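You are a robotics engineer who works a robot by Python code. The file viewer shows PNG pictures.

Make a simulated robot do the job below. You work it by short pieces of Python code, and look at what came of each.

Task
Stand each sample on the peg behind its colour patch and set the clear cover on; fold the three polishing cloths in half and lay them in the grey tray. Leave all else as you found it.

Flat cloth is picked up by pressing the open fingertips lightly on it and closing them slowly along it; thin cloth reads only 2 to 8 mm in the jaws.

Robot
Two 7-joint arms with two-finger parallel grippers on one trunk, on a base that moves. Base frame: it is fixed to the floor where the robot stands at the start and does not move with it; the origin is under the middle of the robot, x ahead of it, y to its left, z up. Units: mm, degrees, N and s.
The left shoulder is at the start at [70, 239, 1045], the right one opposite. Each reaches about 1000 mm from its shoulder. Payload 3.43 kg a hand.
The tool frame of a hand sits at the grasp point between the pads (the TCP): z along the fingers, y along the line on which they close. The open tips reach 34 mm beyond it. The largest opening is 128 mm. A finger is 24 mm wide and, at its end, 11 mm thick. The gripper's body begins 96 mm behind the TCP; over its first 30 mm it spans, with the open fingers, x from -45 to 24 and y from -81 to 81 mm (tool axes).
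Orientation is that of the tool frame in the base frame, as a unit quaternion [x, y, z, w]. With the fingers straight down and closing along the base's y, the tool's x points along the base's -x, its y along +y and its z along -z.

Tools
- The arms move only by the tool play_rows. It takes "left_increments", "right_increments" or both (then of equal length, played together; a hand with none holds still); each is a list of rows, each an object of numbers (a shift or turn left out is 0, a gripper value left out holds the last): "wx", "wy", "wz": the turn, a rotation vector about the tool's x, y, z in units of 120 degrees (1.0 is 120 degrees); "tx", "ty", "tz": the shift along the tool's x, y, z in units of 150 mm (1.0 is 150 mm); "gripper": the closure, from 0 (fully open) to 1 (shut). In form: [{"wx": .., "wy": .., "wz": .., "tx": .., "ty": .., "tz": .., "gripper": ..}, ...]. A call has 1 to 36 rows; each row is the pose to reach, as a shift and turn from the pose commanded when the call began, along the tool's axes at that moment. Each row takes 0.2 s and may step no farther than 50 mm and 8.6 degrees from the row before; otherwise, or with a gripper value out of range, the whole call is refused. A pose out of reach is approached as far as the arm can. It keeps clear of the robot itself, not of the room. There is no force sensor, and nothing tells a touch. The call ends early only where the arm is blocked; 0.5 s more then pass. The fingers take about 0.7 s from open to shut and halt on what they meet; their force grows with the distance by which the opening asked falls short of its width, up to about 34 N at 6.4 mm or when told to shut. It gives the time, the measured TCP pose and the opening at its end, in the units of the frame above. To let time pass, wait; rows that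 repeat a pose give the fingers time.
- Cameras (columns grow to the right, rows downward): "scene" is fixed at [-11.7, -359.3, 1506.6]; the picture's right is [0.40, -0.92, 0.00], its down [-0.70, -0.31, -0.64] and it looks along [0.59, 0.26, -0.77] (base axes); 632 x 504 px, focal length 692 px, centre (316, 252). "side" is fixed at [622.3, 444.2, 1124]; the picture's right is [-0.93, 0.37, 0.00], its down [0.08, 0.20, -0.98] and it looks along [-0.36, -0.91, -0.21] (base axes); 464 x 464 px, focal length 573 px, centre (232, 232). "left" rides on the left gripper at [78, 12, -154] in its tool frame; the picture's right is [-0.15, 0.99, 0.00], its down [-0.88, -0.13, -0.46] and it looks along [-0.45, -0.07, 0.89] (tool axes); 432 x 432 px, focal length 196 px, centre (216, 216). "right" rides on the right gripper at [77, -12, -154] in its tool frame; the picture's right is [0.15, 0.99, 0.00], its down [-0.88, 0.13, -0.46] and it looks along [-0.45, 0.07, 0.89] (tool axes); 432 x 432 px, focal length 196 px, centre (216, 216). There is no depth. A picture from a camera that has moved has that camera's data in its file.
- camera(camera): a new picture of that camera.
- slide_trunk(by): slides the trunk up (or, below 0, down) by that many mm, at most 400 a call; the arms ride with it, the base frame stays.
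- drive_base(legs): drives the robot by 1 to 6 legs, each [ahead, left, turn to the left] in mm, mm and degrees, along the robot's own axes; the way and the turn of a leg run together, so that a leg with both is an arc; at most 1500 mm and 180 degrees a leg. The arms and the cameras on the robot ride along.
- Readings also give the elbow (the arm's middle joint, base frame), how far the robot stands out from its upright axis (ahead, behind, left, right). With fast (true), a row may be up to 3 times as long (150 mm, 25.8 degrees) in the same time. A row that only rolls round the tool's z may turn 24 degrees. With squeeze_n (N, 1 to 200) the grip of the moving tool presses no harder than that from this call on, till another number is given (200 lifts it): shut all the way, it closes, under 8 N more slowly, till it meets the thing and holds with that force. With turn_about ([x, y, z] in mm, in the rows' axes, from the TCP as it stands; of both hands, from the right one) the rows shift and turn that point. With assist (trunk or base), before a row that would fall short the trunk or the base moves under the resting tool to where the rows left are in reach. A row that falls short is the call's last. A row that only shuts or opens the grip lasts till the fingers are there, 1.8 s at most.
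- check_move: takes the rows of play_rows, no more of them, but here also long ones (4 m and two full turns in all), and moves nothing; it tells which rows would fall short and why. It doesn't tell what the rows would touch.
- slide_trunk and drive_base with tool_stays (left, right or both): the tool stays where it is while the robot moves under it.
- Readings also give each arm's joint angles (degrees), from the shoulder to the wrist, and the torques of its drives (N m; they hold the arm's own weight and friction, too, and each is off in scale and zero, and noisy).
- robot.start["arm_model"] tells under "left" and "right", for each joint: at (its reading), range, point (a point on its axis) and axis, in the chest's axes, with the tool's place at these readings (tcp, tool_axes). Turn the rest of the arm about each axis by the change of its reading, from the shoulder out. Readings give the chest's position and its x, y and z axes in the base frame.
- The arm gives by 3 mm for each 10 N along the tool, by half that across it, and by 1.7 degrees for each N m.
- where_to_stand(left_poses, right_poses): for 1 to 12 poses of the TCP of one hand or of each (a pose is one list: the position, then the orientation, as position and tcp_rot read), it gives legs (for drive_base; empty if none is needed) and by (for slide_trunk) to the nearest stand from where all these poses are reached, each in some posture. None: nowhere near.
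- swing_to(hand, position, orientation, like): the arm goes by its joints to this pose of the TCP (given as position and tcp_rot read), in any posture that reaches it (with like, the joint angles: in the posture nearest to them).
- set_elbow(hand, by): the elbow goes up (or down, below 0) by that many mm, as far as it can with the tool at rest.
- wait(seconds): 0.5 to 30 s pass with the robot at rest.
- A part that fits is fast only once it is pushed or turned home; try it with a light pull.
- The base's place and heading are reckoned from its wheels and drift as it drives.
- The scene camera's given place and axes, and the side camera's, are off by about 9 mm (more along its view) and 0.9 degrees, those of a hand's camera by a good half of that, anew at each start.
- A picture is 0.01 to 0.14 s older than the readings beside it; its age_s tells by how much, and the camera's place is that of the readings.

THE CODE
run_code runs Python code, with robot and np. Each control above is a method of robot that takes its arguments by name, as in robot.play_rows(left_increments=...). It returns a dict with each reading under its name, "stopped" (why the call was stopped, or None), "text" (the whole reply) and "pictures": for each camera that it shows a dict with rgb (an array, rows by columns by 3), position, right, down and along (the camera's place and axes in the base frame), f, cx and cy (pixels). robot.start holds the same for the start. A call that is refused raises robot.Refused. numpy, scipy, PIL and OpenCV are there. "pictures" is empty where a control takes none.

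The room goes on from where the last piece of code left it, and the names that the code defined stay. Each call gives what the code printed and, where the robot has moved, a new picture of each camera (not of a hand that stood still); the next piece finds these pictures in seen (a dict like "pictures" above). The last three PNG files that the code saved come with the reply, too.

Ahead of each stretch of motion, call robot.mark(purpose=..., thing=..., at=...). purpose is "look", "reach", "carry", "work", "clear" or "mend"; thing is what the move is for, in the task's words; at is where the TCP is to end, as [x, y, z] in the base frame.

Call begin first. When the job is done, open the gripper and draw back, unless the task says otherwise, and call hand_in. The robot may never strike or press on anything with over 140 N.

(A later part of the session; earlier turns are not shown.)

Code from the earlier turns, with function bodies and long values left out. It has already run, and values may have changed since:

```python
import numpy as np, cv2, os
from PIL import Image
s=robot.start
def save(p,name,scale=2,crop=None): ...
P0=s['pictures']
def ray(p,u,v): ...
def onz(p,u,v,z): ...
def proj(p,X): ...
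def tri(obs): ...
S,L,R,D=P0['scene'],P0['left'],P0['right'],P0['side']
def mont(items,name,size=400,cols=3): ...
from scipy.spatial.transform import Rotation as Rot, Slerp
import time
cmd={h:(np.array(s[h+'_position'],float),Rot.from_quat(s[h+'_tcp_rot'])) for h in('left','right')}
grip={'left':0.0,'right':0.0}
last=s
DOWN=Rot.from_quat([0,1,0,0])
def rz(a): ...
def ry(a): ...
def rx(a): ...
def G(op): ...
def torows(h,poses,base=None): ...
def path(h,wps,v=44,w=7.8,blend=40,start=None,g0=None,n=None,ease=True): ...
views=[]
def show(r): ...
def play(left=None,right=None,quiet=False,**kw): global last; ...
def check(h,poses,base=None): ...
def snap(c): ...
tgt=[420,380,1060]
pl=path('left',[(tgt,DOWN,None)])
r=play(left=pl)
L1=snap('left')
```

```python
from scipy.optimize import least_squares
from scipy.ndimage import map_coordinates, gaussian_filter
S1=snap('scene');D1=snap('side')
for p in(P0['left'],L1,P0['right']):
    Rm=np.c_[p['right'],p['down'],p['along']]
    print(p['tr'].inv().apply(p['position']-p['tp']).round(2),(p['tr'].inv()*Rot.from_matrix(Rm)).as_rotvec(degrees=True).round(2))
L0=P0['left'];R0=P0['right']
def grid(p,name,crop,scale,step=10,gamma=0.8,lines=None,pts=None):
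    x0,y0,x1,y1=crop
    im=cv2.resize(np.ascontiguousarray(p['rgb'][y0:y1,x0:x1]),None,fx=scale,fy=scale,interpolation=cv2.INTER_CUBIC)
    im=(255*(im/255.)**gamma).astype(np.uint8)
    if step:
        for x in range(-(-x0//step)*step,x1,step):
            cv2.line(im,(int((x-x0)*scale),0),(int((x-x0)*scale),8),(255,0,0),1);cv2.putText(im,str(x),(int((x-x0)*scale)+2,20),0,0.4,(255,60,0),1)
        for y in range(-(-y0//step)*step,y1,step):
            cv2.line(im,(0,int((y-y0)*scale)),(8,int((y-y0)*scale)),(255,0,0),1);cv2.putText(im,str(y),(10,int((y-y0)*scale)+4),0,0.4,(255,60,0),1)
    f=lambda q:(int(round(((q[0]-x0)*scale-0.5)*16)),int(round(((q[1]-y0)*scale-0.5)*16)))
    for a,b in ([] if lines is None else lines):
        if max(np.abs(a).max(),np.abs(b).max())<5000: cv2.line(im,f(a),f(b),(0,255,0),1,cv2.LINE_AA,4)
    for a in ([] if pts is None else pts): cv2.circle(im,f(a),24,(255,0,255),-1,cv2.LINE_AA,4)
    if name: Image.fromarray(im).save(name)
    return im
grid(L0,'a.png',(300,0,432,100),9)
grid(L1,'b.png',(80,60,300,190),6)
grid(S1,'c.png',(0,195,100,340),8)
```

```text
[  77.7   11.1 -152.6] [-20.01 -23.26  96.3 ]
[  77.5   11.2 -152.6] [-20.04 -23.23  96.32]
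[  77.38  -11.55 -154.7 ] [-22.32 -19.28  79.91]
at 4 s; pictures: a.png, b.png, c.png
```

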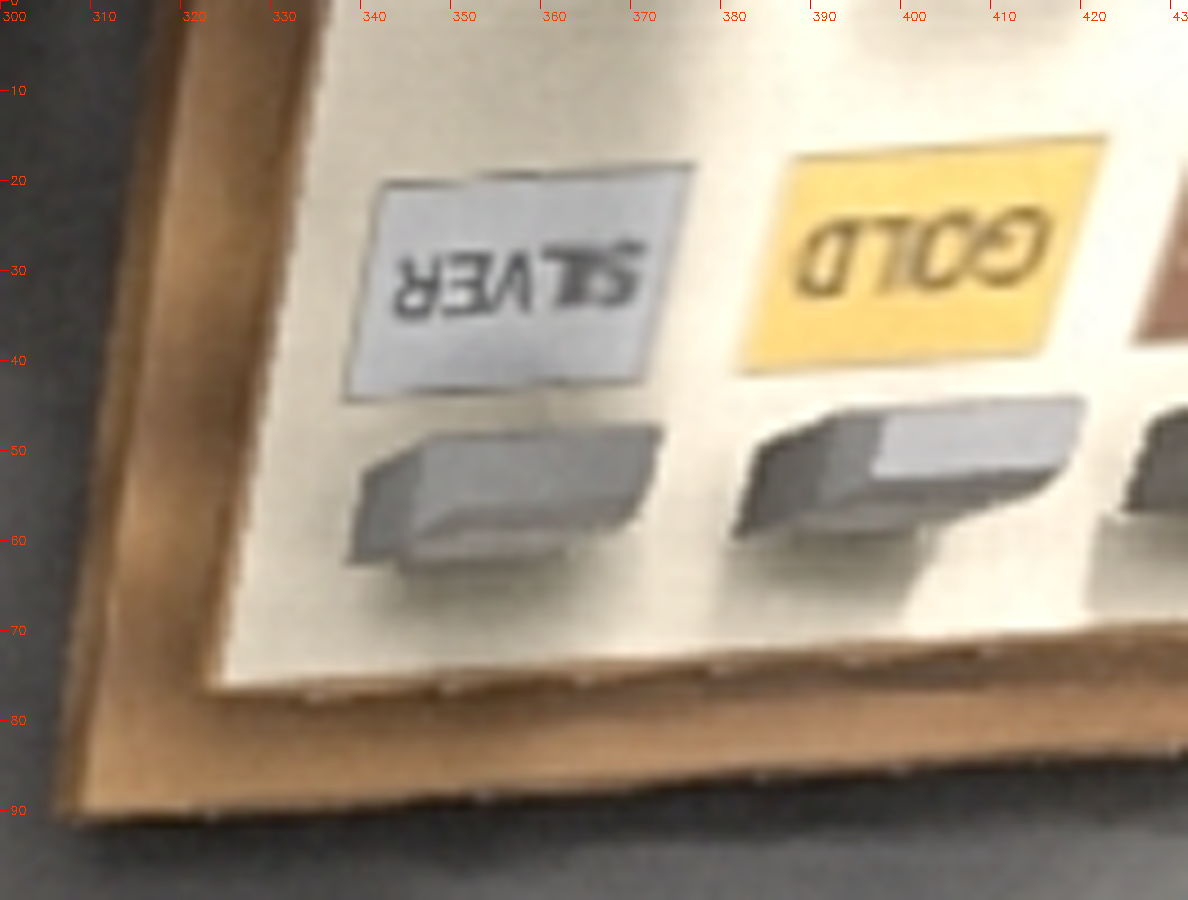

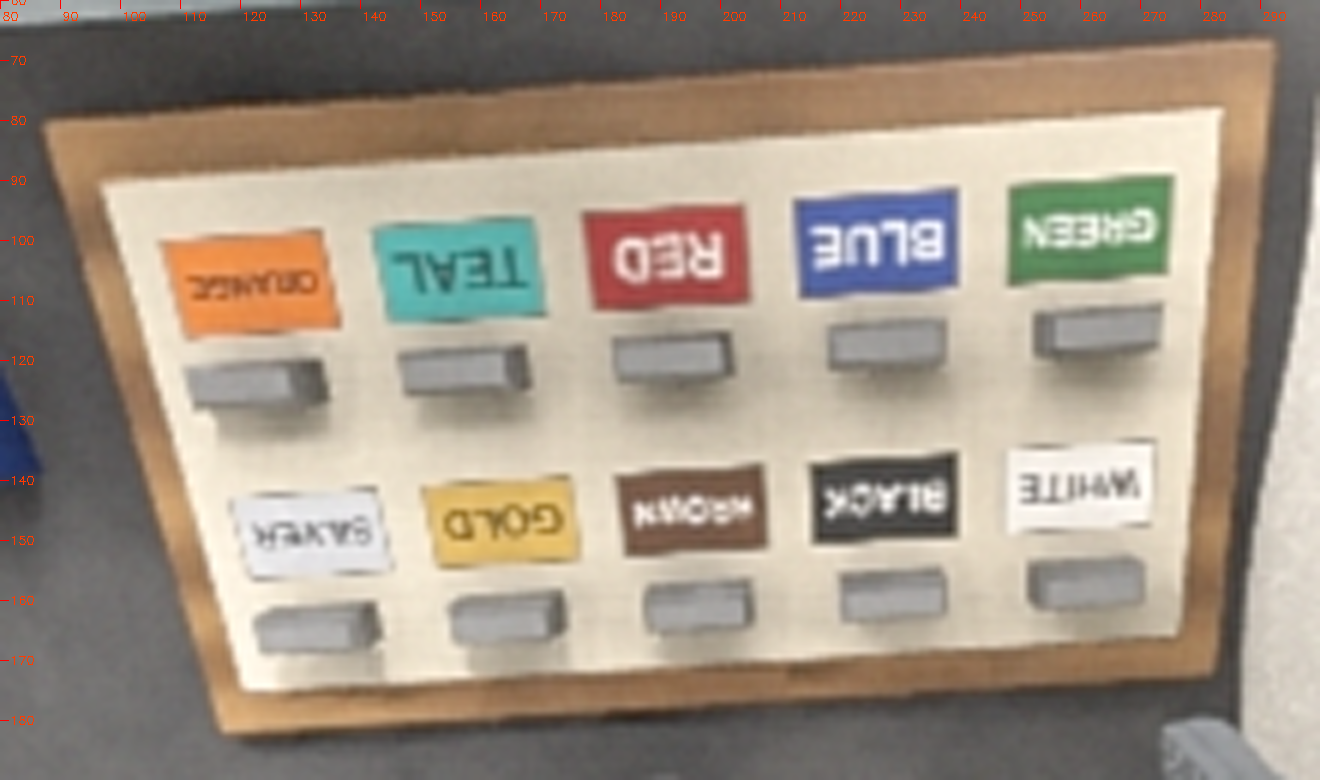

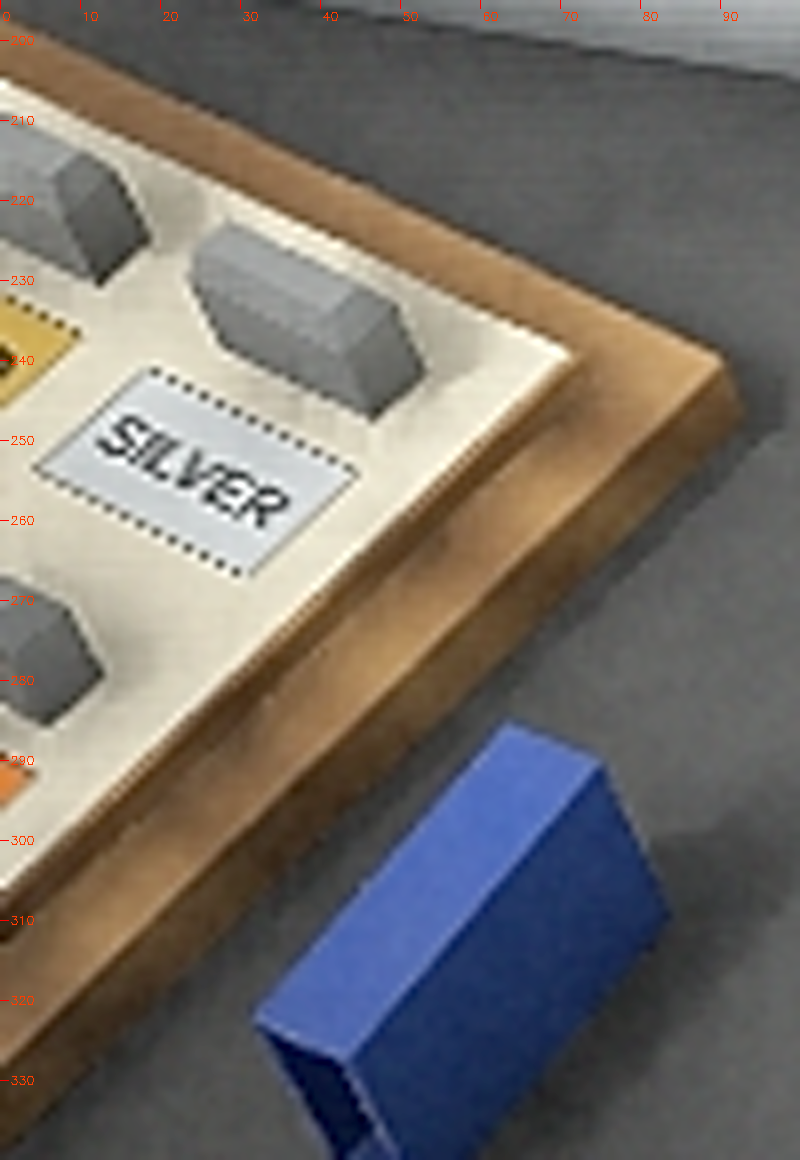

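```python
par={};pri={}
def addp(n,v,sig): par[n]=np.atleast_1d(np.array(v,float)); pri[n]=(par[n].copy(),np.ones(len(par[n]))*np.array(sig,float))
for n in('scene','side'): addp('c_'+n,[0]*6,[7,7,9,.6,.6,.6])
for n in('left','right'): addp('c_'+n,[0]*6,[4,4,5,.4,.4,.4])
for n in('scene','side','left','right'): addp('k_'+n,[0,0],[0.002,0.002])
addp('z0',795,30)
addp('board',[340,325,0],[50,50,10]); addp('wood',[95,170,10],30); addp('plate',[80,155,16],30)
addp('patch',[13,22,56,-50,18],[10,10,10,30,30]); addp('peg',[6.5,16.5,27,12,18,3],[5,5,10,8,8,2])
addp('sl',[56,36,16],8)
MOUNT={}
for c,ps in(('left',[L0,L1]),('right',[R0])):
    MOUNT[c]=(np.mean([p['tr'].inv().apply(p['position']-p['tp']) for p in ps],0),Rot.concatenate([p['tr'].inv()*Rot.from_matrix(np.c_[p['right'],p['down'],p['along']]) for p in ps]).mean())
VID={}
def reg(p,n):
    p['id']=n;VID[n]=p
    p['R']=Rot.from_matrix(np.c_[p['right'],p['down'],p['along']]).as_matrix()
    if p['name'] in MOUNT: addp('v_'+n,[0]*6,[.6,.6,.6,.1,.1,.1]); p['Rt']=p['tr'].as_matrix()
    return p
for p,n in((L0,'L0'),(L1,'L1'),(R0,'R0'),(S1,'S1'),(D1,'D1')): reg(p,n)
def rv(w): return cv2.Rodrigues(np.radians(np.asarray(w,float)))[0]
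def toolpose(p,P=None):
    P=P or par; e=P.get('v_'+p.get('id',''),np.zeros(6))
    return p['tp']+e[:3],rv(e[3:])@p['tr'].as_matrix()
def campose(p,P=None):
    P=P or par; d=P['c_'+p['name']]
    if p['name'] in MOUNT:
        t,Rt=toolpose(p,P); m,Rm=MOUNT[p['name']]; Rm=Rm.as_matrix()
        return t+Rt@(m+Rm@d[:3]),Rt@Rm@rv(d[3:])
    Rm=np.c_[p['right'],p['down'],p['along']]
    return np.array(p['position'])+Rm@d[:3],Rm@rv(d[3:])
def pj(p,X,P=None,cp=None):
    P=P or par; o,Rc=cp or campose(p,P); Y=(np.asarray(X,float)-o)@Rc; k=P['k_'+p['name']]
    n=Y[...,:2]/np.maximum(Y[...,2:],1); n=n*(1+k[0]+k[1]*np.minimum((n**2).sum(-1,keepdims=True),3))
    return n*p['f']+[p['cx'],p['cy']]
def ray2(p,u,v):
    o,Rc=campose(p);k=par['k_'+p['name']];m=np.array([u-p['cx'],v-p['cy']])/p['f'];n=m.copy()
    for _ in range(5): n=m/(1+k[0]+k[1]*(n@n))
    d=Rc@np.r_[n,1];return o,d/np.linalg.norm(d)
def atz(p,u,v,z):
    o,d=ray2(p,u,v);return o+d*(z-o[2])/d[2]
def Rz(a):
    c,s_=np.cos(np.radians(a)),np.sin(np.radians(a));return np.array([[c,-s_,0],[s_,c,0],[0,0,1]])
SQ=np.array([[-1,-1],[1,-1],[1,1],[-1,1]],float)
def rect(cx,cy,hx,hy,z): return np.c_[SQ*[hx,hy]+[cx,cy],np.full(4,z)]
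def b2w(X,P=None):
    P=P or par;b=P['board'];return np.asarray(X)@Rz(b[2]).T+[b[0],b[1],P['z0'][0]]
SLOT=dict(orange=(0,0),teal=(0,1),red=(0,2),blue=(0,3),green=(0,4),silver=(1,0),gold=(1,1),brown=(1,2),black=(1,3),white=(1,4))
def verts(o,P=None,p=None):
    P=P or par
    if o=='wood': w=P['wood'];return b2w(np.r_[rect(0,0,w[0],w[1],0),rect(0,0,*w)],P)
    if o=='plate': w=P['plate'];return b2w(np.r_[rect(0,0,w[0],w[1],P['wood'][2]),rect(0,0,*w)],P)
    k,c=o.split(':')
    if k=='patch':
        a=P['patch'];i,j=SLOT[c];return b2w(rect(a[3+i],(j-2)*a[2],a[0],a[1],P['plate'][2]),P)
    if k=='peg':
        a=P['patch'];g=P['peg'];i,j=SLOT[c];x,y,z=a[3+i]+g[2],(j-2)*a[2],P['plate'][2]
        return b2w(np.r_[rect(x,y,g[0],g[1],z),rect(x,y,g[0],g[1],z+g[3]),rect(x,y,g[0]-g[5],g[1]-g[5],z+g[4])],P)
    if k=='s':
        q=P[o];l,h,t=P['sl'];return np.r_[rect(0,0,l/2,t/2,0),rect(0,0,l/2,t/2,h)]@Rz(q[2]).T+[q[0],q[1],P['z0'][0]]
    if k=='f':
        sg=1 if c=='+' else -1;t,Rt=toolpose(p,P);y=sg*p['op']/2
        return np.array([[12,y,-40],[12,y,34],[-12,y,34],[-12,y,-40]])@Rt.T+t
    if k in EXTRA: return EXTRA[k](o,P,p)
EXTRA={}
PO=[]  # view,obj,vertex,u,v,sigma
def po(vn,o,idx,uv,sc=1,off=(0,0),sig=0.6):
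    for i,q in zip(idx,uv): PO.append((vn,o,i,q[0]/sc+off[0],q[1]/sc+off[1],sig))
po('L1','wood',[4,5,6,7],[(44,122),(221,737),(1215,675),(1276,38)],6,(80,60))
po('L1','plate',[4,5,6,7],[(101,185),(244,690),(1176,634),(1223,108)],6,(80,60))
po('L1','patch:orange',range(4),[(161,242),(186,338),(341,328),(325,231)],6,(80,60))
po('L1','patch:green',range(4),[(1008,185),(1008,287),(1168,276),(1173,175)],6,(80,60))
po('L1','patch:brown',range(4),[(616,475),(624,556),(768,547),(765,465)],6,(80,60))
po('L1','patch:silver',range(4),[(230,496),(249,579),(393,572),(378,487)],6,(80,60))
po('L0','patch:silver',range(4),[(381,183),(343,402),(644,381),(697,162)],9,(300,0))
po('L0','patch:gold',range(4),[(791,157),(734,375),(1040,354),(1110,134)],9,(300,0))
po('L0','plate',[5],[(215,688)],9,(300,0));po('L0','wood',[5],[(82,815)],9,(300,0))
po('S1','patch:silver',range(4),[(248,577),(360,472),(150,368),(33,468)],8,(0,195))
po('S1','plate',[5],[(576,354)],8,(0,195));po('S1','wood',[5,1],[(722,355),(748,412)],8,(0,195))
po('S1','peg:silver',[0,1,4,5,7],[(374,420),(426,372),(343,340),(393,298),(190,268)],8,(0,195))
po('L0','peg:gold',[0,1,8,9,10,11],[(753,445),(730,540),(882,415),(872,477),(1068,468),(1087,397)],9,(300,0))
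po('L0','peg:silver',[0,1,9],[(362,472),(346,565),(412,533)],9,(300,0))
po('L0','f:+',[1,2],[(822,543),(821,606)],3,sig=1);po('L0','f:-',[1,2],[(453,601),(471,656)],3,sig=1)
po('R0','f:+',[1,2],[(843,600),(824,655)],3,sig=1);po('R0','f:-',[1,2],[(474,549),(473,612)],3,sig=1)
tops=dict(blue=[(32,322),(43.5,327.5),(75.5,290.5),(63.5,285)],black=[(183,313.5),(187,301.5),(139.5,294.5),(134.5,306.5)],teal=[(399,444),(404,430.5),(349,412),(343,426)],
 gold=[(487,245),(493.5,237),(453,216),(446,224.5)],white=[(420,182.5),(432,185),(446.5,158),(435,155)],green=[(336,174),(347.5,176),(362,149.5),(350.5,147)],orange=[(385,130.5),(427,128),(426,120),(385,122)],red=[(512,167),(523,170),(538,144.5),(527,141.5)])
for c,q in tops.items():
    X=np.array([atz(S1,u,v,830) for u,v in q]);m=X.mean(0);w_,V=np.linalg.eigh(np.cov((X-m)[:,:2].T));a=np.degrees(np.arctan2(V[1,1],V[0,1]));a=(a+90)%180-90
    addp('s:'+c,[m[0],m[1],a],[40,40,20]);Vx=verts('s:'+c)[4:]
    po('S1','s:'+c,[4+int(np.argmin(np.linalg.norm(Vx[:,:2]-x[:2],axis=1))) for x in X],q)
    print(c,par['s:'+c].round(1))
def poauto(vn,o,top,bot=(),sc=1,off=(0,0)):
    U=pj(VID[vn],verts(o));top=np.array(top)/sc+off
    sh=0 if len(top)<4 else top.mean(0)-U[4:8].mean(0)
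    for q in top: PO.append((vn,o,4+int(np.argmin(np.linalg.norm(U[4:8]+sh-q,axis=1))),q[0],q[1],.7))
    for q in bot:
        q=np.array(q)/sc+off;PO.append((vn,o,int(np.argmin(np.linalg.norm(U[:4]+sh-q,axis=1))),q[0],q[1],.7))
poauto('L0','s:black',[(53,213),(92,306),(350,170),(317,70)],[(108,338)],400/60,(174,23))
poauto('L0','s:gold',[(47,181),(67,248),(310,266),(298,198)],[],8,(59,210))
poauto('D1','s:gold',[(110,175),(212,168),(286,43),(193,46)],[(128,370),(222,365)],400/60,(-11,323))
poauto('D1','s:black',[(40,52),(110,22),(352,172),(280,205)],[(36,255)],400/72,(284,399))
poauto('R0','s:teal',[(103,130),(87,218),(333,250),(354,160)],[(45,240)],400/60,(266,54))
poauto('R0','s:gold',[(712,699),(700,722),(776,746),(784,727)],[(708,678)],3)
poauto('L0','s:green',[(514,716),(537,712),(563,778),(538,783)],[(528,686),(548,684)],3)
poauto('L1','s:blue',[(147,315),(182,311),(226,424),(196,428)],[(220,316),(260,415)],3)
EO=[]
def resid(P,useP=True):
    out=[];cache={};cps={}
    def U(vn,o):
        if (vn,o) not in cache:
            p=VID[vn]
            if vn not in cps: cps[vn]=campose(p,P)
            cache[vn,o]=pj(p,verts(o,P,p),P,cps[vn])
        return cache[vn,o]
    for vn,o,i,u,v,sg in PO: out.append((U(vn,o)[i]-[u,v])/sg)
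    for vn,o,i,j,pts,sg in EO:
        q=U(vn,o);d=q[j]-q[i];n=np.array([-d[1],d[0]])/np.hypot(*d);out.append((pts-q[i])@n/sg)
    return np.concatenate(out) if out else np.zeros(0)
def solve(names=None,nfev=12):
    names=names or list(par);sz=np.cumsum([0]+[len(par[n]) for n in names])
    def un(x):
        P=dict(par)
        for k,n in enumerate(names):P[n]=x[sz[k]:sz[k+1]]
        return P
    m=np.concatenate([pri[n][0] for n in names]);sg=np.concatenate([pri[n][1] for n in names])
    def f(x):
        r=resid(un(x));r=np.sign(r)*np.sqrt(2*2.25*(np.sqrt(1+r*r/2.25)-1));return np.r_[r,(x-m)/sg]
    r=least_squares(f,np.concatenate([par[n] for n in names]),x_scale=sg,max_nfev=nfev)
    par.update({n:v.copy() for n,v in un(r.x).items()})
    C=np.sqrt(np.diag(np.linalg.inv(r.jac.T@r.jac)))
    return {n:C[sz[k]:sz[k+1]] for k,n in enumerate(names)}
np.set_printoptions(suppress=True,linewidth=160)
t0=time.time();sd=solve(nfev=25);print(time.time()-t0)
for n in par: print(n,par[n].round(3 if n[0]=='k' else 2),sd[n].round(2))
r_=resid(par).reshape(-1,2)
print('rms',np.sqrt((r_**2).mean()));print([(PO[i][:3],r_[i].round(1)) for i in range(len(PO)) if np.abs(r_[i]).max()>2])
```

```text
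blue [301.8 120.4  -0.8]
black [355.6   4.9 -76.2]
teal [ 308.5 -284.5  -85.8]
gold [ 618.6 -301.4   76.7]
white [ 709.2 -223.6   -2.6]
green [ 677.5 -108.     1.4]
orange [ 785.5 -156.1  -60.8]
red [ 790.8 -335.2   -7.4]
3.59914493560791
c_scene [ 1.74 -6.27  6.52  0.39 -0.52  0.27] [3.07 3.46 2.64 0.21 0.2  0.12]
c_side [ 0.72 -0.31 -0.26  0.04 -0.36 -0.37] [4.17 4.04 3.54 0.35 0.34 0.22]
c_left [ 2.96  1.38 -4.5   0.2   0.15  0.57] [0.83 1.03 1.42 0.23 0.16 0.15]
c_right [-2.59 -0.57 -2.92  0.24 -0.11  0.19] [1.35 1.19 1.44 0.27 0.31 0.21]
k_scene [ 0.001 -0.   ] [0. 0.]
k_side [0. 0.] [0. 0.]
k_left [-0.     0.001] [0. 0.]
k_right [-0. -0.] [0. 0.]
z0 [797.81] [1.71]
board [358.58 353.32  -5.57] [1.29 1.09 0.16]
wood [ 89.74 174.63  15.12] [0.45 0.6  1.07]
plate [ 73.29 159.02  23.13] [0.43 0.58 0.81]
patch [ 12.68  23.57  61.48 -45.76  24.32] [0.16 0.2  0.2  0.45 0.38]
peg [ 5.93 17.33 28.02 18.16 22.35  1.93] [0.24 0.32 0.31 0.77 0.63 0.33]
sl [60.03 39.25 17.28] [0.29 0.56 0.24]
v_L0 [ 0.13 -0.11 -0.03 -0.01 -0.01 -0.01] [0.54 0.53 0.56 0.09 0.1  0.09]
v_L1 [-0.13  0.04  0.05  0.02  0.03 -0.01] [0.57 0.58 0.57 0.09 0.1  0.09]
v_R0 [-0.06  0.03 -0.03  0.    0.02 -0.01] [0.58 0.58 0.59 0.1  0.1  0.1 ]
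s:blue [310.62 129.73  -1.29] [1.14 1.13 0.68]
s:black [363.79  14.2  -76.5 ] [1.08 0.89 0.45]
s:teal [ 315.88 -274.51  -86.93] [1.23 1.12 0.52]
s:gold [ 623.43 -290.46   75.56] [1.52 1.17 0.55]
s:white [ 714.29 -212.93   -1.99] [1.87 1.24 0.83]
s:green [683.95 -97.76   2.28] [1.64 1.02 0.71]
s:orange [ 791.05 -145.62  -63.16] [2.17 1.35 1.35]
s:red [ 794.15 -323.64   -7.07] [2.26 1.54 0.87]
rms 0.7801600222011658
[(('L0', 'peg:gold', 9), array([-2.2,  1.4])), (('L0', 'peg:silver', 9), array([ 6.7, -3.6])), (('S1', 's:orange', 4), array([ 2.5, -1.4])), (('L1', 's:blue', 7), array([-2.8, -0.1]))]
at 4 s; pictures: none, as the robot has not moved
```

```python
PO[:]=[q for q in PO if q[:3] not in [('L0','peg:silver',9),('S1','s:orange',4)]]
BOXF=[[3,2,1,0],[4,5,6,7]]+[[i,(i+1)%4,(i+1)%4+4,i+4] for i in range(4)]
PEGF=[[3,2,1,0],[8,9,10,11]]+[[i+k,(i+1)%4+k,(i+1)%4+4+k,i+4+k] for i in range(4) for k in(0,4)]
def vis_edges(p,o,sil=False):
    V=verts(o,None,p)
    if len(V)==4: return [(0,1),(1,2),(2,3)]+([] if o[0]=='f' else [(3,0)])
    F=BOXF if len(V)==8 else PEGF;c=campose(p)[0];cen=V.mean(0);E={}
    for f in F:
        n=np.cross(V[f[1]]-V[f[0]],V[f[3]]-V[f[0]]);n*=np.sign(n@(V[f].mean(0)-cen))
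        for a,b in zip(f,f[1:]+f[:1]): E.setdefault((min(a,b),max(a,b)),[]).append(n@(c-V[f[0]])>0)
    return [e for e,v in E.items() if (sum(v)==1 if sil else any(v))]
def lin(p):
    if 'lin' not in p: p['lin']=gaussian_filter((p['rgb']/255.)**1.0,(0.5,0.5,0))
    return p['lin']
def findedge(p,a,b,R=1.6,thr=0.03,mask=None,margin=1.8):
    Lg=np.hypot(*(b-a))
    if Lg<2*margin+1 or Lg>3000: return np.zeros((0,2))
    d=(b-a)/Lg;n=np.array([-d[1],d[0]]);ts=np.linspace(margin,Lg-margin,int(np.clip(Lg/3,2,24)));im=lin(p);H,W=im.shape[:2]
    ss=np.arange(-R-1,R+1.01,0.25);out=[]
    for t in ts:
        c=a+d*t
        if not(3<c[0]<W-3 and 3<c[1]<H-3) or (mask is not None and mask[int(c[1]),int(c[0])]): continue
        Q=c+ss[:,None,None]*n+np.array([-1,0,1.])[None,:,None]*d
        v=np.stack([map_coordinates(im[...,k],[Q[...,1]-.5,Q[...,0]-.5],order=1,mode='nearest').mean(1) for k in range(3)],-1)
        g=np.linalg.norm(v[4:]-v[:-4],axis=1);sg=ss[2:-2];i=int(np.argmax(g))
        if g[i]<thr or i<2 or i>len(g)-3: continue
        w=np.maximum(g[max(0,i-4):i+5]-0.6*g[i],0);out.append(c+n*(w@sg[max(0,i-4):i+5])/w.sum())
    return np.array(out).reshape(-1,2)
def gmask(p,extra=()):
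    m=np.zeros(p['rgb'].shape[:2],np.uint8)
    if p['name'] in MOUNT:
        t,Rt=toolpose(p);o=p['op']/2
        for bx in([(-13,13),(o,o+12),(0,35)],[(-13,13),(-o-12,-o),(0,35)],[(-14,14),(o,o+17),(-96,0)],[(-14,14),(-o-17,-o),(-96,0)],[(-45,25),(-90,90),(-150,-93)]):
            X=np.array([[x,y,z] for x in bx[0] for y in bx[1] for z in bx[2]])@Rt.T+t
            cv2.fillConvexPoly(m,cv2.convexHull(np.clip(pj(p,X),-2000,2000).astype(np.int32)),1)
        m=cv2.dilate(m,np.ones((5,5),np.uint8))
    for poly in extra: cv2.fillPoly(m,[np.array(poly,np.int32)],1)
    return m
def hull(p,o,grow=0):
    return cv2.convexHull(np.clip(pj(p,verts(o,None,p)),-3000,3000).astype(np.float32))[:,0]
WANT={}
def collect(vns=None,R=1.6):
    for vn in vns or list(WANT):
        objs,extra=WANT[vn];p=VID[vn];EO[:]=[e for e in EO if e[0]!=vn];m0=gmask(p,extra);c=campose(p)[0]
        solid=[o for o in objs if o.split(':')[0] not in('patch','f','wood','plate')]
        dist={o:np.linalg.norm(verts(o,None,p).mean(0)-c) for o in solid}
        for o in objs:
            m=m0.copy() if o[0]!='f' else None
            if m is not None:
                mm=np.zeros_like(m)
                for o2 in solid:
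                    if o2!=o and (o not in dist or dist[o2]<dist[o]): cv2.fillConvexPoly(mm,hull(p,o2).astype(np.int32),1)
                m|=cv2.dilate(mm,np.ones((3,3),np.uint8))
            U=pj(p,verts(o,None,p))
            es=vis_edges(p,o,sil=o.startswith('peg') or o=='wood')
            if o=='plate': es=[(4,5),(5,6),(6,7),(4,7)]
            if o[0]=='f': es=[(1,2),(2,3)]
            for i,j in es:
                pts=findedge(p,U[i],U[j],R=R,mask=m)
                if len(pts): EO.append((vn,o,i,j,pts,0.3*max(1,np.sqrt(len(pts)/5))))
def overlay(vn,name,crop=None,scale=3,objs=None,pts=True):
    p=VID[vn];ls=[]
    for o in objs or WANT[vn][0]:
        U=pj(p,verts(o,None,p));ls+=[(U[i],U[j]) for i,j in vis_edges(p,o)]
    return grid(p,name,crop or (0,0,p['rgb'].shape[1],p['rgb'].shape[0]),scale,20,lines=ls,pts=[q for e in EO if e[0]==vn for q in e[4]] if pts else None)
ALLB=['wood','plate']+['patch:'+c for c in SLOT]+['peg:'+c for c in SLOT]
WANT['L1']=(ALLB+['s:blue','f:+','f:-'],[])
WANT['L0']=(['wood','plate','patch:silver','patch:gold','peg:silver','peg:gold','s:black','s:blue','s:green','s:gold','f:+','f:-'],[[(60,200),(110,200),(110,231),(60,231)]])
WANT['S1']=(['wood','plate','patch:silver','peg:silver','peg:gold','peg:orange']+['s:'+c for c in tops],[[(465,200),(490,200),(486,238),(466,238)],[(320,177),(430,215),(430,240),(320,200)]])
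WANT['R0']=(['s:teal','s:gold','s:white','f:+','f:-'],[])
WANT['D1']=(['s:gold','s:black'],[])
PO[:]=[q[:5]+(max(q[5],1.2),) for q in PO]
for it in range(3):
    collect();sd=solve(nfev=8)
def report(keys=None):
    for n in keys or par: print(n,par[n].round(3 if n[0]=='k' else 2),sd[n].round(2) if n in sd else '')
report()
overlay('L1','a.png',(40,50,310,220),5);overlay('S1','b.png',(0,100,560,480),2.5,pts=False);overlay('L0','c.png',pts=False)
```

```text
c_scene [ 6.43 -4.94  6.7   0.43 -0.84  0.21] [1.34 1.19 1.8  0.07 0.08 0.06]
c_side [-0.86  1.27 -2.08  0.21 -0.19 -0.58] [2.13 1.91 1.89 0.16 0.18 0.1 ]
c_left [ 2.32  2.69 -3.97  0.59  0.33  0.59] [0.33 0.34 0.4  0.11 0.09 0.07]
c_right [-2.24 -0.34 -4.35  0.32 -0.12  0.08] [0.55 0.51 0.49 0.15 0.15 0.09]
k_scene [0.001 0.   ] [0. 0.]
k_side [-0.001 -0.   ] [0. 0.]
k_left [-0.001  0.002] [0. 0.]
k_right [-0.001  0.001] [0. 0.]
z0 [797.25] [0.76]
board [356.46 354.5   -5.54] [0.69 0.59 0.09]
wood [ 89.83 175.63  14.77] [0.19 0.31 0.46]
plate [ 73.79 159.41  23.18] [0.16 0.27 0.21]
patch [ 12.82  23.99  62.   -46.31  25.08] [0.05 0.06 0.1  0.12 0.11]
peg [ 6.08 17.31 27.36 18.49 21.82  1.66] [0.05 0.09 0.08 0.38 0.53 0.34]
sl [59.92 39.36 17.75] [0.11 0.12 0.07]
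v_L0 [-0.5   0.08 -0.6  -0.12 -0.16  0.07] [0.46 0.44 0.43 0.07 0.09 0.07]
v_L1 [ 0.31 -0.02  0.91  0.12  0.27 -0.06] [0.52 0.56 0.47 0.08 0.09 0.07]
v_R0 [ 0.11 -0.07 -0.3  -0.01  0.02 -0.01] [0.55 0.56 0.51 0.09 0.1  0.09]
s:blue [309.04 129.64  -0.34] [0.57 0.5  0.23]
s:black [362.69  14.16 -76.89] [0.55 0.45 0.17]
s:teal [ 315.12 -275.09  -87.45] [0.68 0.64 0.21]
s:gold [ 622.79 -289.76   75.34] [0.85 0.67 0.21]
s:white [ 712.74 -212.23   -0.88] [0.94 0.66 0.23]
s:green [682.67 -97.11   2.86] [0.84 0.56 0.27]
s:orange [ 789.97 -145.03  -61.69] [1.04 0.69 0.51]
s:red [ 793.16 -322.22   -6.63] [1.14 0.83 0.27]
at 4 s; pictures: a.png, b.png, c.png
```

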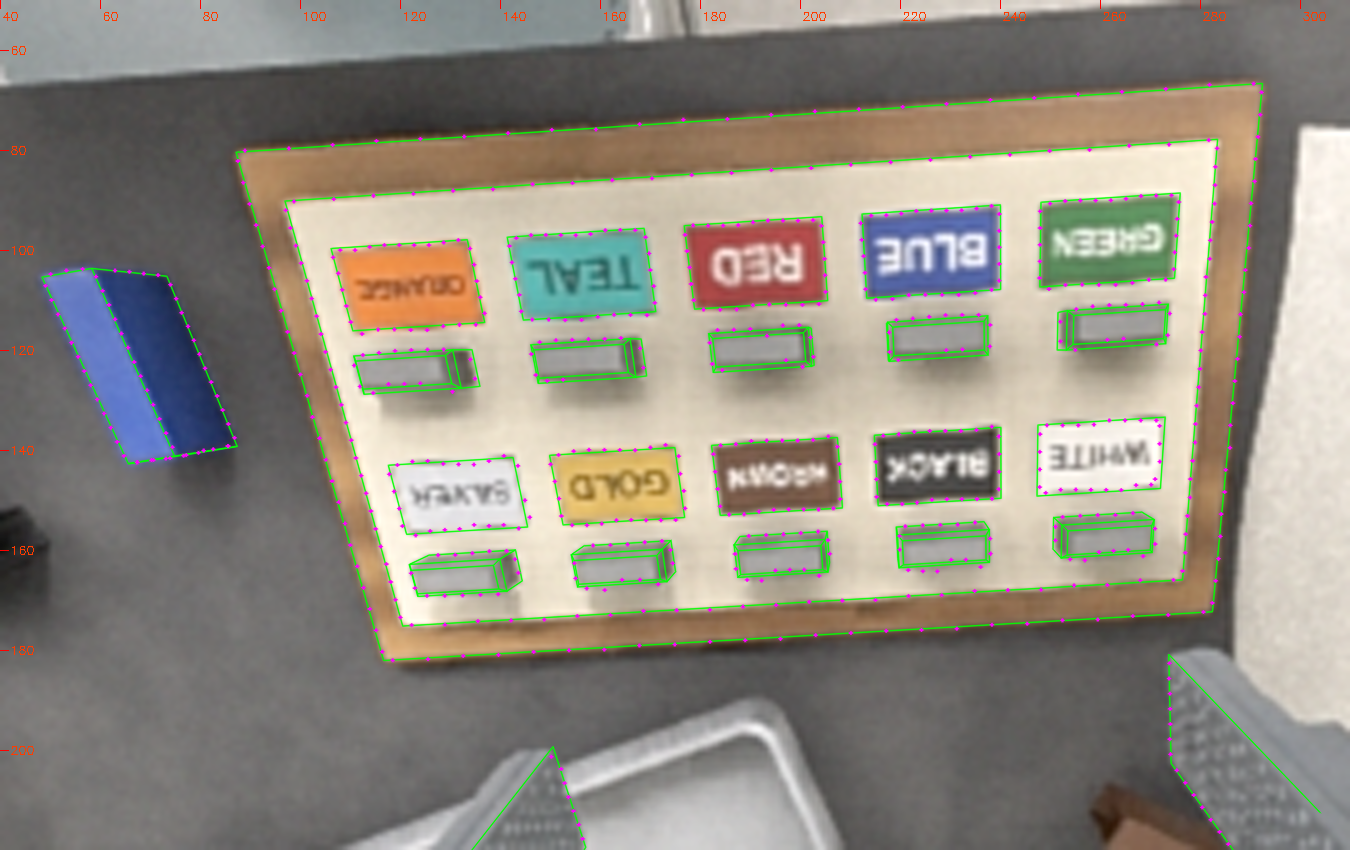

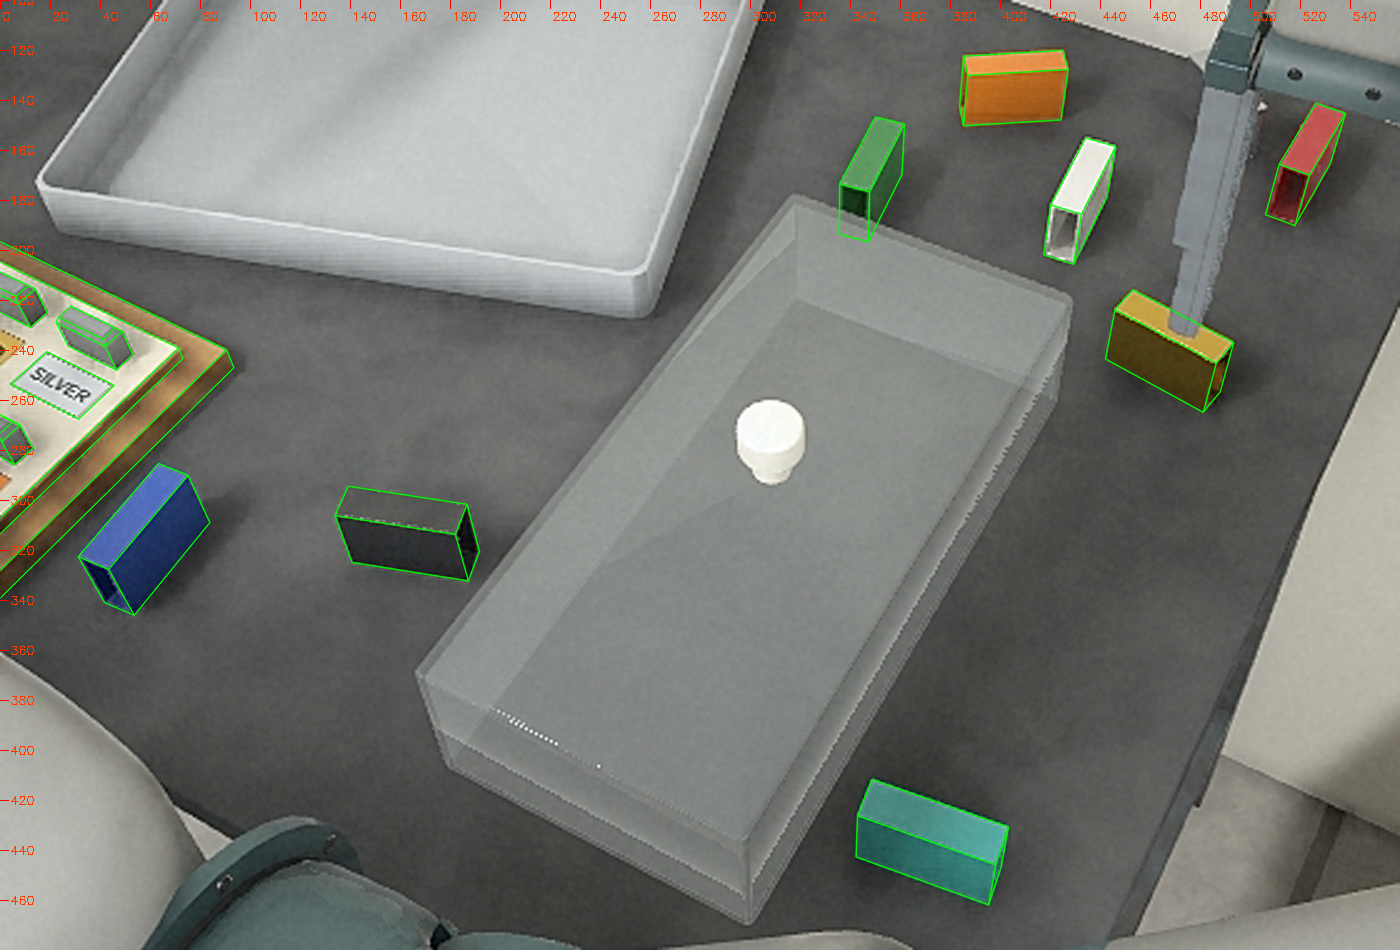

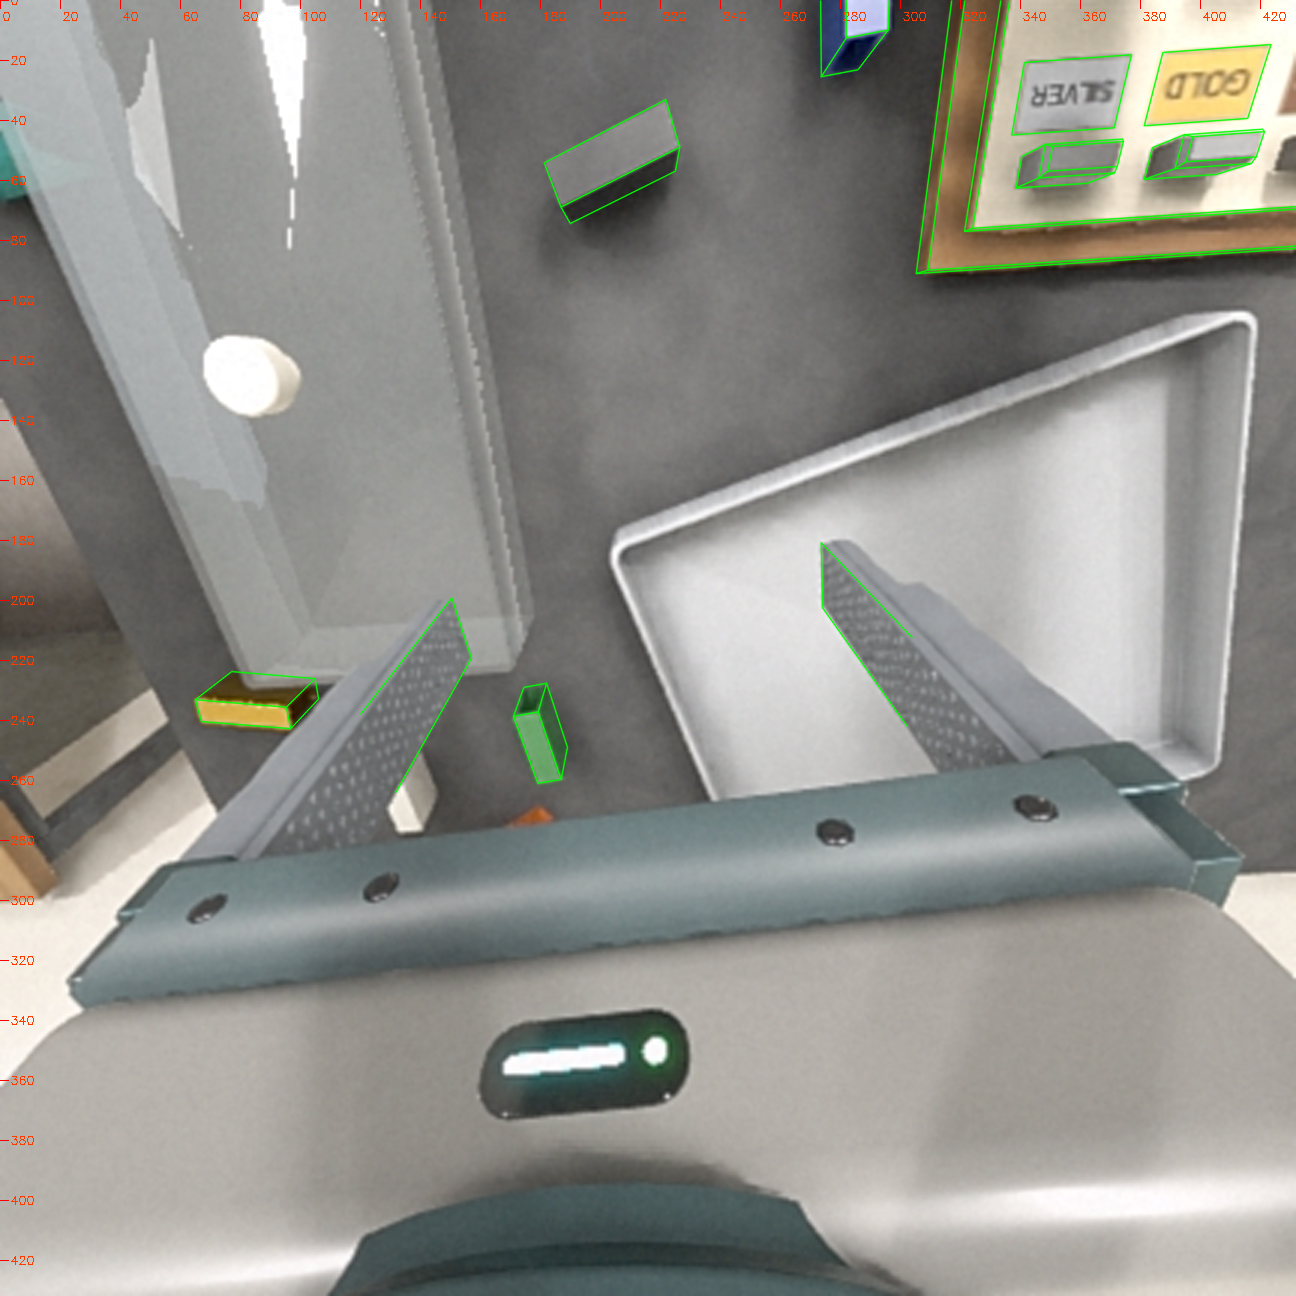

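```python
def tri2(obs):
    A=np.zeros((3,3));b=np.zeros(3)
    for p,u,v in obs:
        o,d=ray2(p,u,v);M=np.eye(3)-np.outer(d,d);A+=M;b+=M@o
    X=np.linalg.solve(A,b)
    return X.round(1),[np.round(pj(p,X)-[u,v],1).tolist() for p,u,v in obs]
print('knob top',tri2([(S1,308,270.5),(L0,80,125.5),(R0,366,173.5),(D1,199,301)]))
print('cover FL top',tri2([(S1,318,177.5),(L0,171,223.5),(D1,49,376)]))
print('cover FR top',tri2([(S1,429,219),(L0,81,229.5),(D1,51,318)]))
print('cover NR top',tri2([(S1,299,435.5),(R0,369,34),(D1,301,295)]))
print('cover NL top',tri2([(S1,166.5,370),(D1,359,339)]))
for n,(u,v) in dict(NL=(180,407),NR=(300,469.5)).items(): print('cover bot',n,atz(S1,u,v,797.2).round(1))
print('tray',tri2([(S1,257,209),(L0,205,184),(L1,55,246)]),tri2([(S1,15,173),(L0,417,106),(L1,193,196)]))
for u,v in((104,49),(308,72)): print('tray far',atz(S1,u,v,836).round())
for u,v in((586,159),(95,0),(300,68)): print('table far',atz(S1,u,v,797).round())
for u,v in((0,70),(216,55),(431,39)): print('table near',atz(L1,u,v,797).round())
for u,v in((301,76),(431,67),(396,197),(289,200),(423,193),(431,176),(422,218),(413,290)): print('cloth',atz(L1,u,v,799).round())
grid(L1,'a.png',(245,195,300,240),16,5)
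grid(D1,'b.png',(70,0,220,200),6,10)
t,Rt=toolpose(R0)
for x,z in((0,34),(0,0),(24,-96),(-45,-96),(-60,-100),(-60,-145),(78,-154),(0,-236)): print((x,z),pj(D1,t+Rt@[x,0,z]).round(1))
grid(S1,'c.png',(455,105,545,195),10,10)
```

```text
knob top (array([ 427.5, -152.4,  907.4]), [[0.9, 1.0], [-0.7, -0.6], [1.3, 0.8], [-0.2, 0.9]])
cover FL top (array([599. , -86.3, 874.5]), [[-0.2, 0.0], [-0.2, 0.2], [0.1, 0.2]])
cover FR top (array([ 584.6, -244.1,  876.6]), [[0.9, -0.1], [1.1, -0.3], [0.6, -0.7]])
cover NR top (array([ 259.5, -216.5,  877.5]), [[-1.1, 0.1], [-0.9, 0.5], [-0.1, -0.4]])
cover NL top (array([271.1, -59.3, 875.7]), [[-0.4, 0.2], [-0.3, -0.0]])
cover bot NL [270.7 -61.4 797.2]
cover bot NR [ 259.2 -216.   797.2]
tray (array([549.6, -17.9, 833.2]), [[-0.5, 0.5], [-0.1, 0.3], [-0.1, 0.1]]) (array([476.7, 328.3, 834.1]), [[0.2, 0.0], [0.3, 0.2], [-0.1, -0.3]])
tray far [779. 390. 836.]
tray far [854.  45. 836.]
table far [ 868. -405.  797.]
table far [956. 549. 797.]
table far [909.  87. 797.]
table near [210.  39. 797.]
table near [246. 413. 797.]
table near [279. 772. 797.]
cloth [298. 558. 799.]
cloth [320. 783. 799.]
cloth [565. 784. 799.]
cloth [534. 539. 799.]
cloth [565. 843. 799.]
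cloth [526. 848. 799.]
cloth [633. 860. 799.]
cloth [884. 908. 799.]
(0, 34) [126.6 183.4]
(0, 0) [125.9 159.9]
(24, -96) [140.7  91.9]
(-45, -96) [91.4 90.9]
(-60, -100) [80.1 87.7]
(-60, -145) [78.6 53.5]
(78, -154) [176.9  51.2]
(0, -236) [120.8 -14.4]
at 4 s; pictures: a.png, b.png, c.png
```

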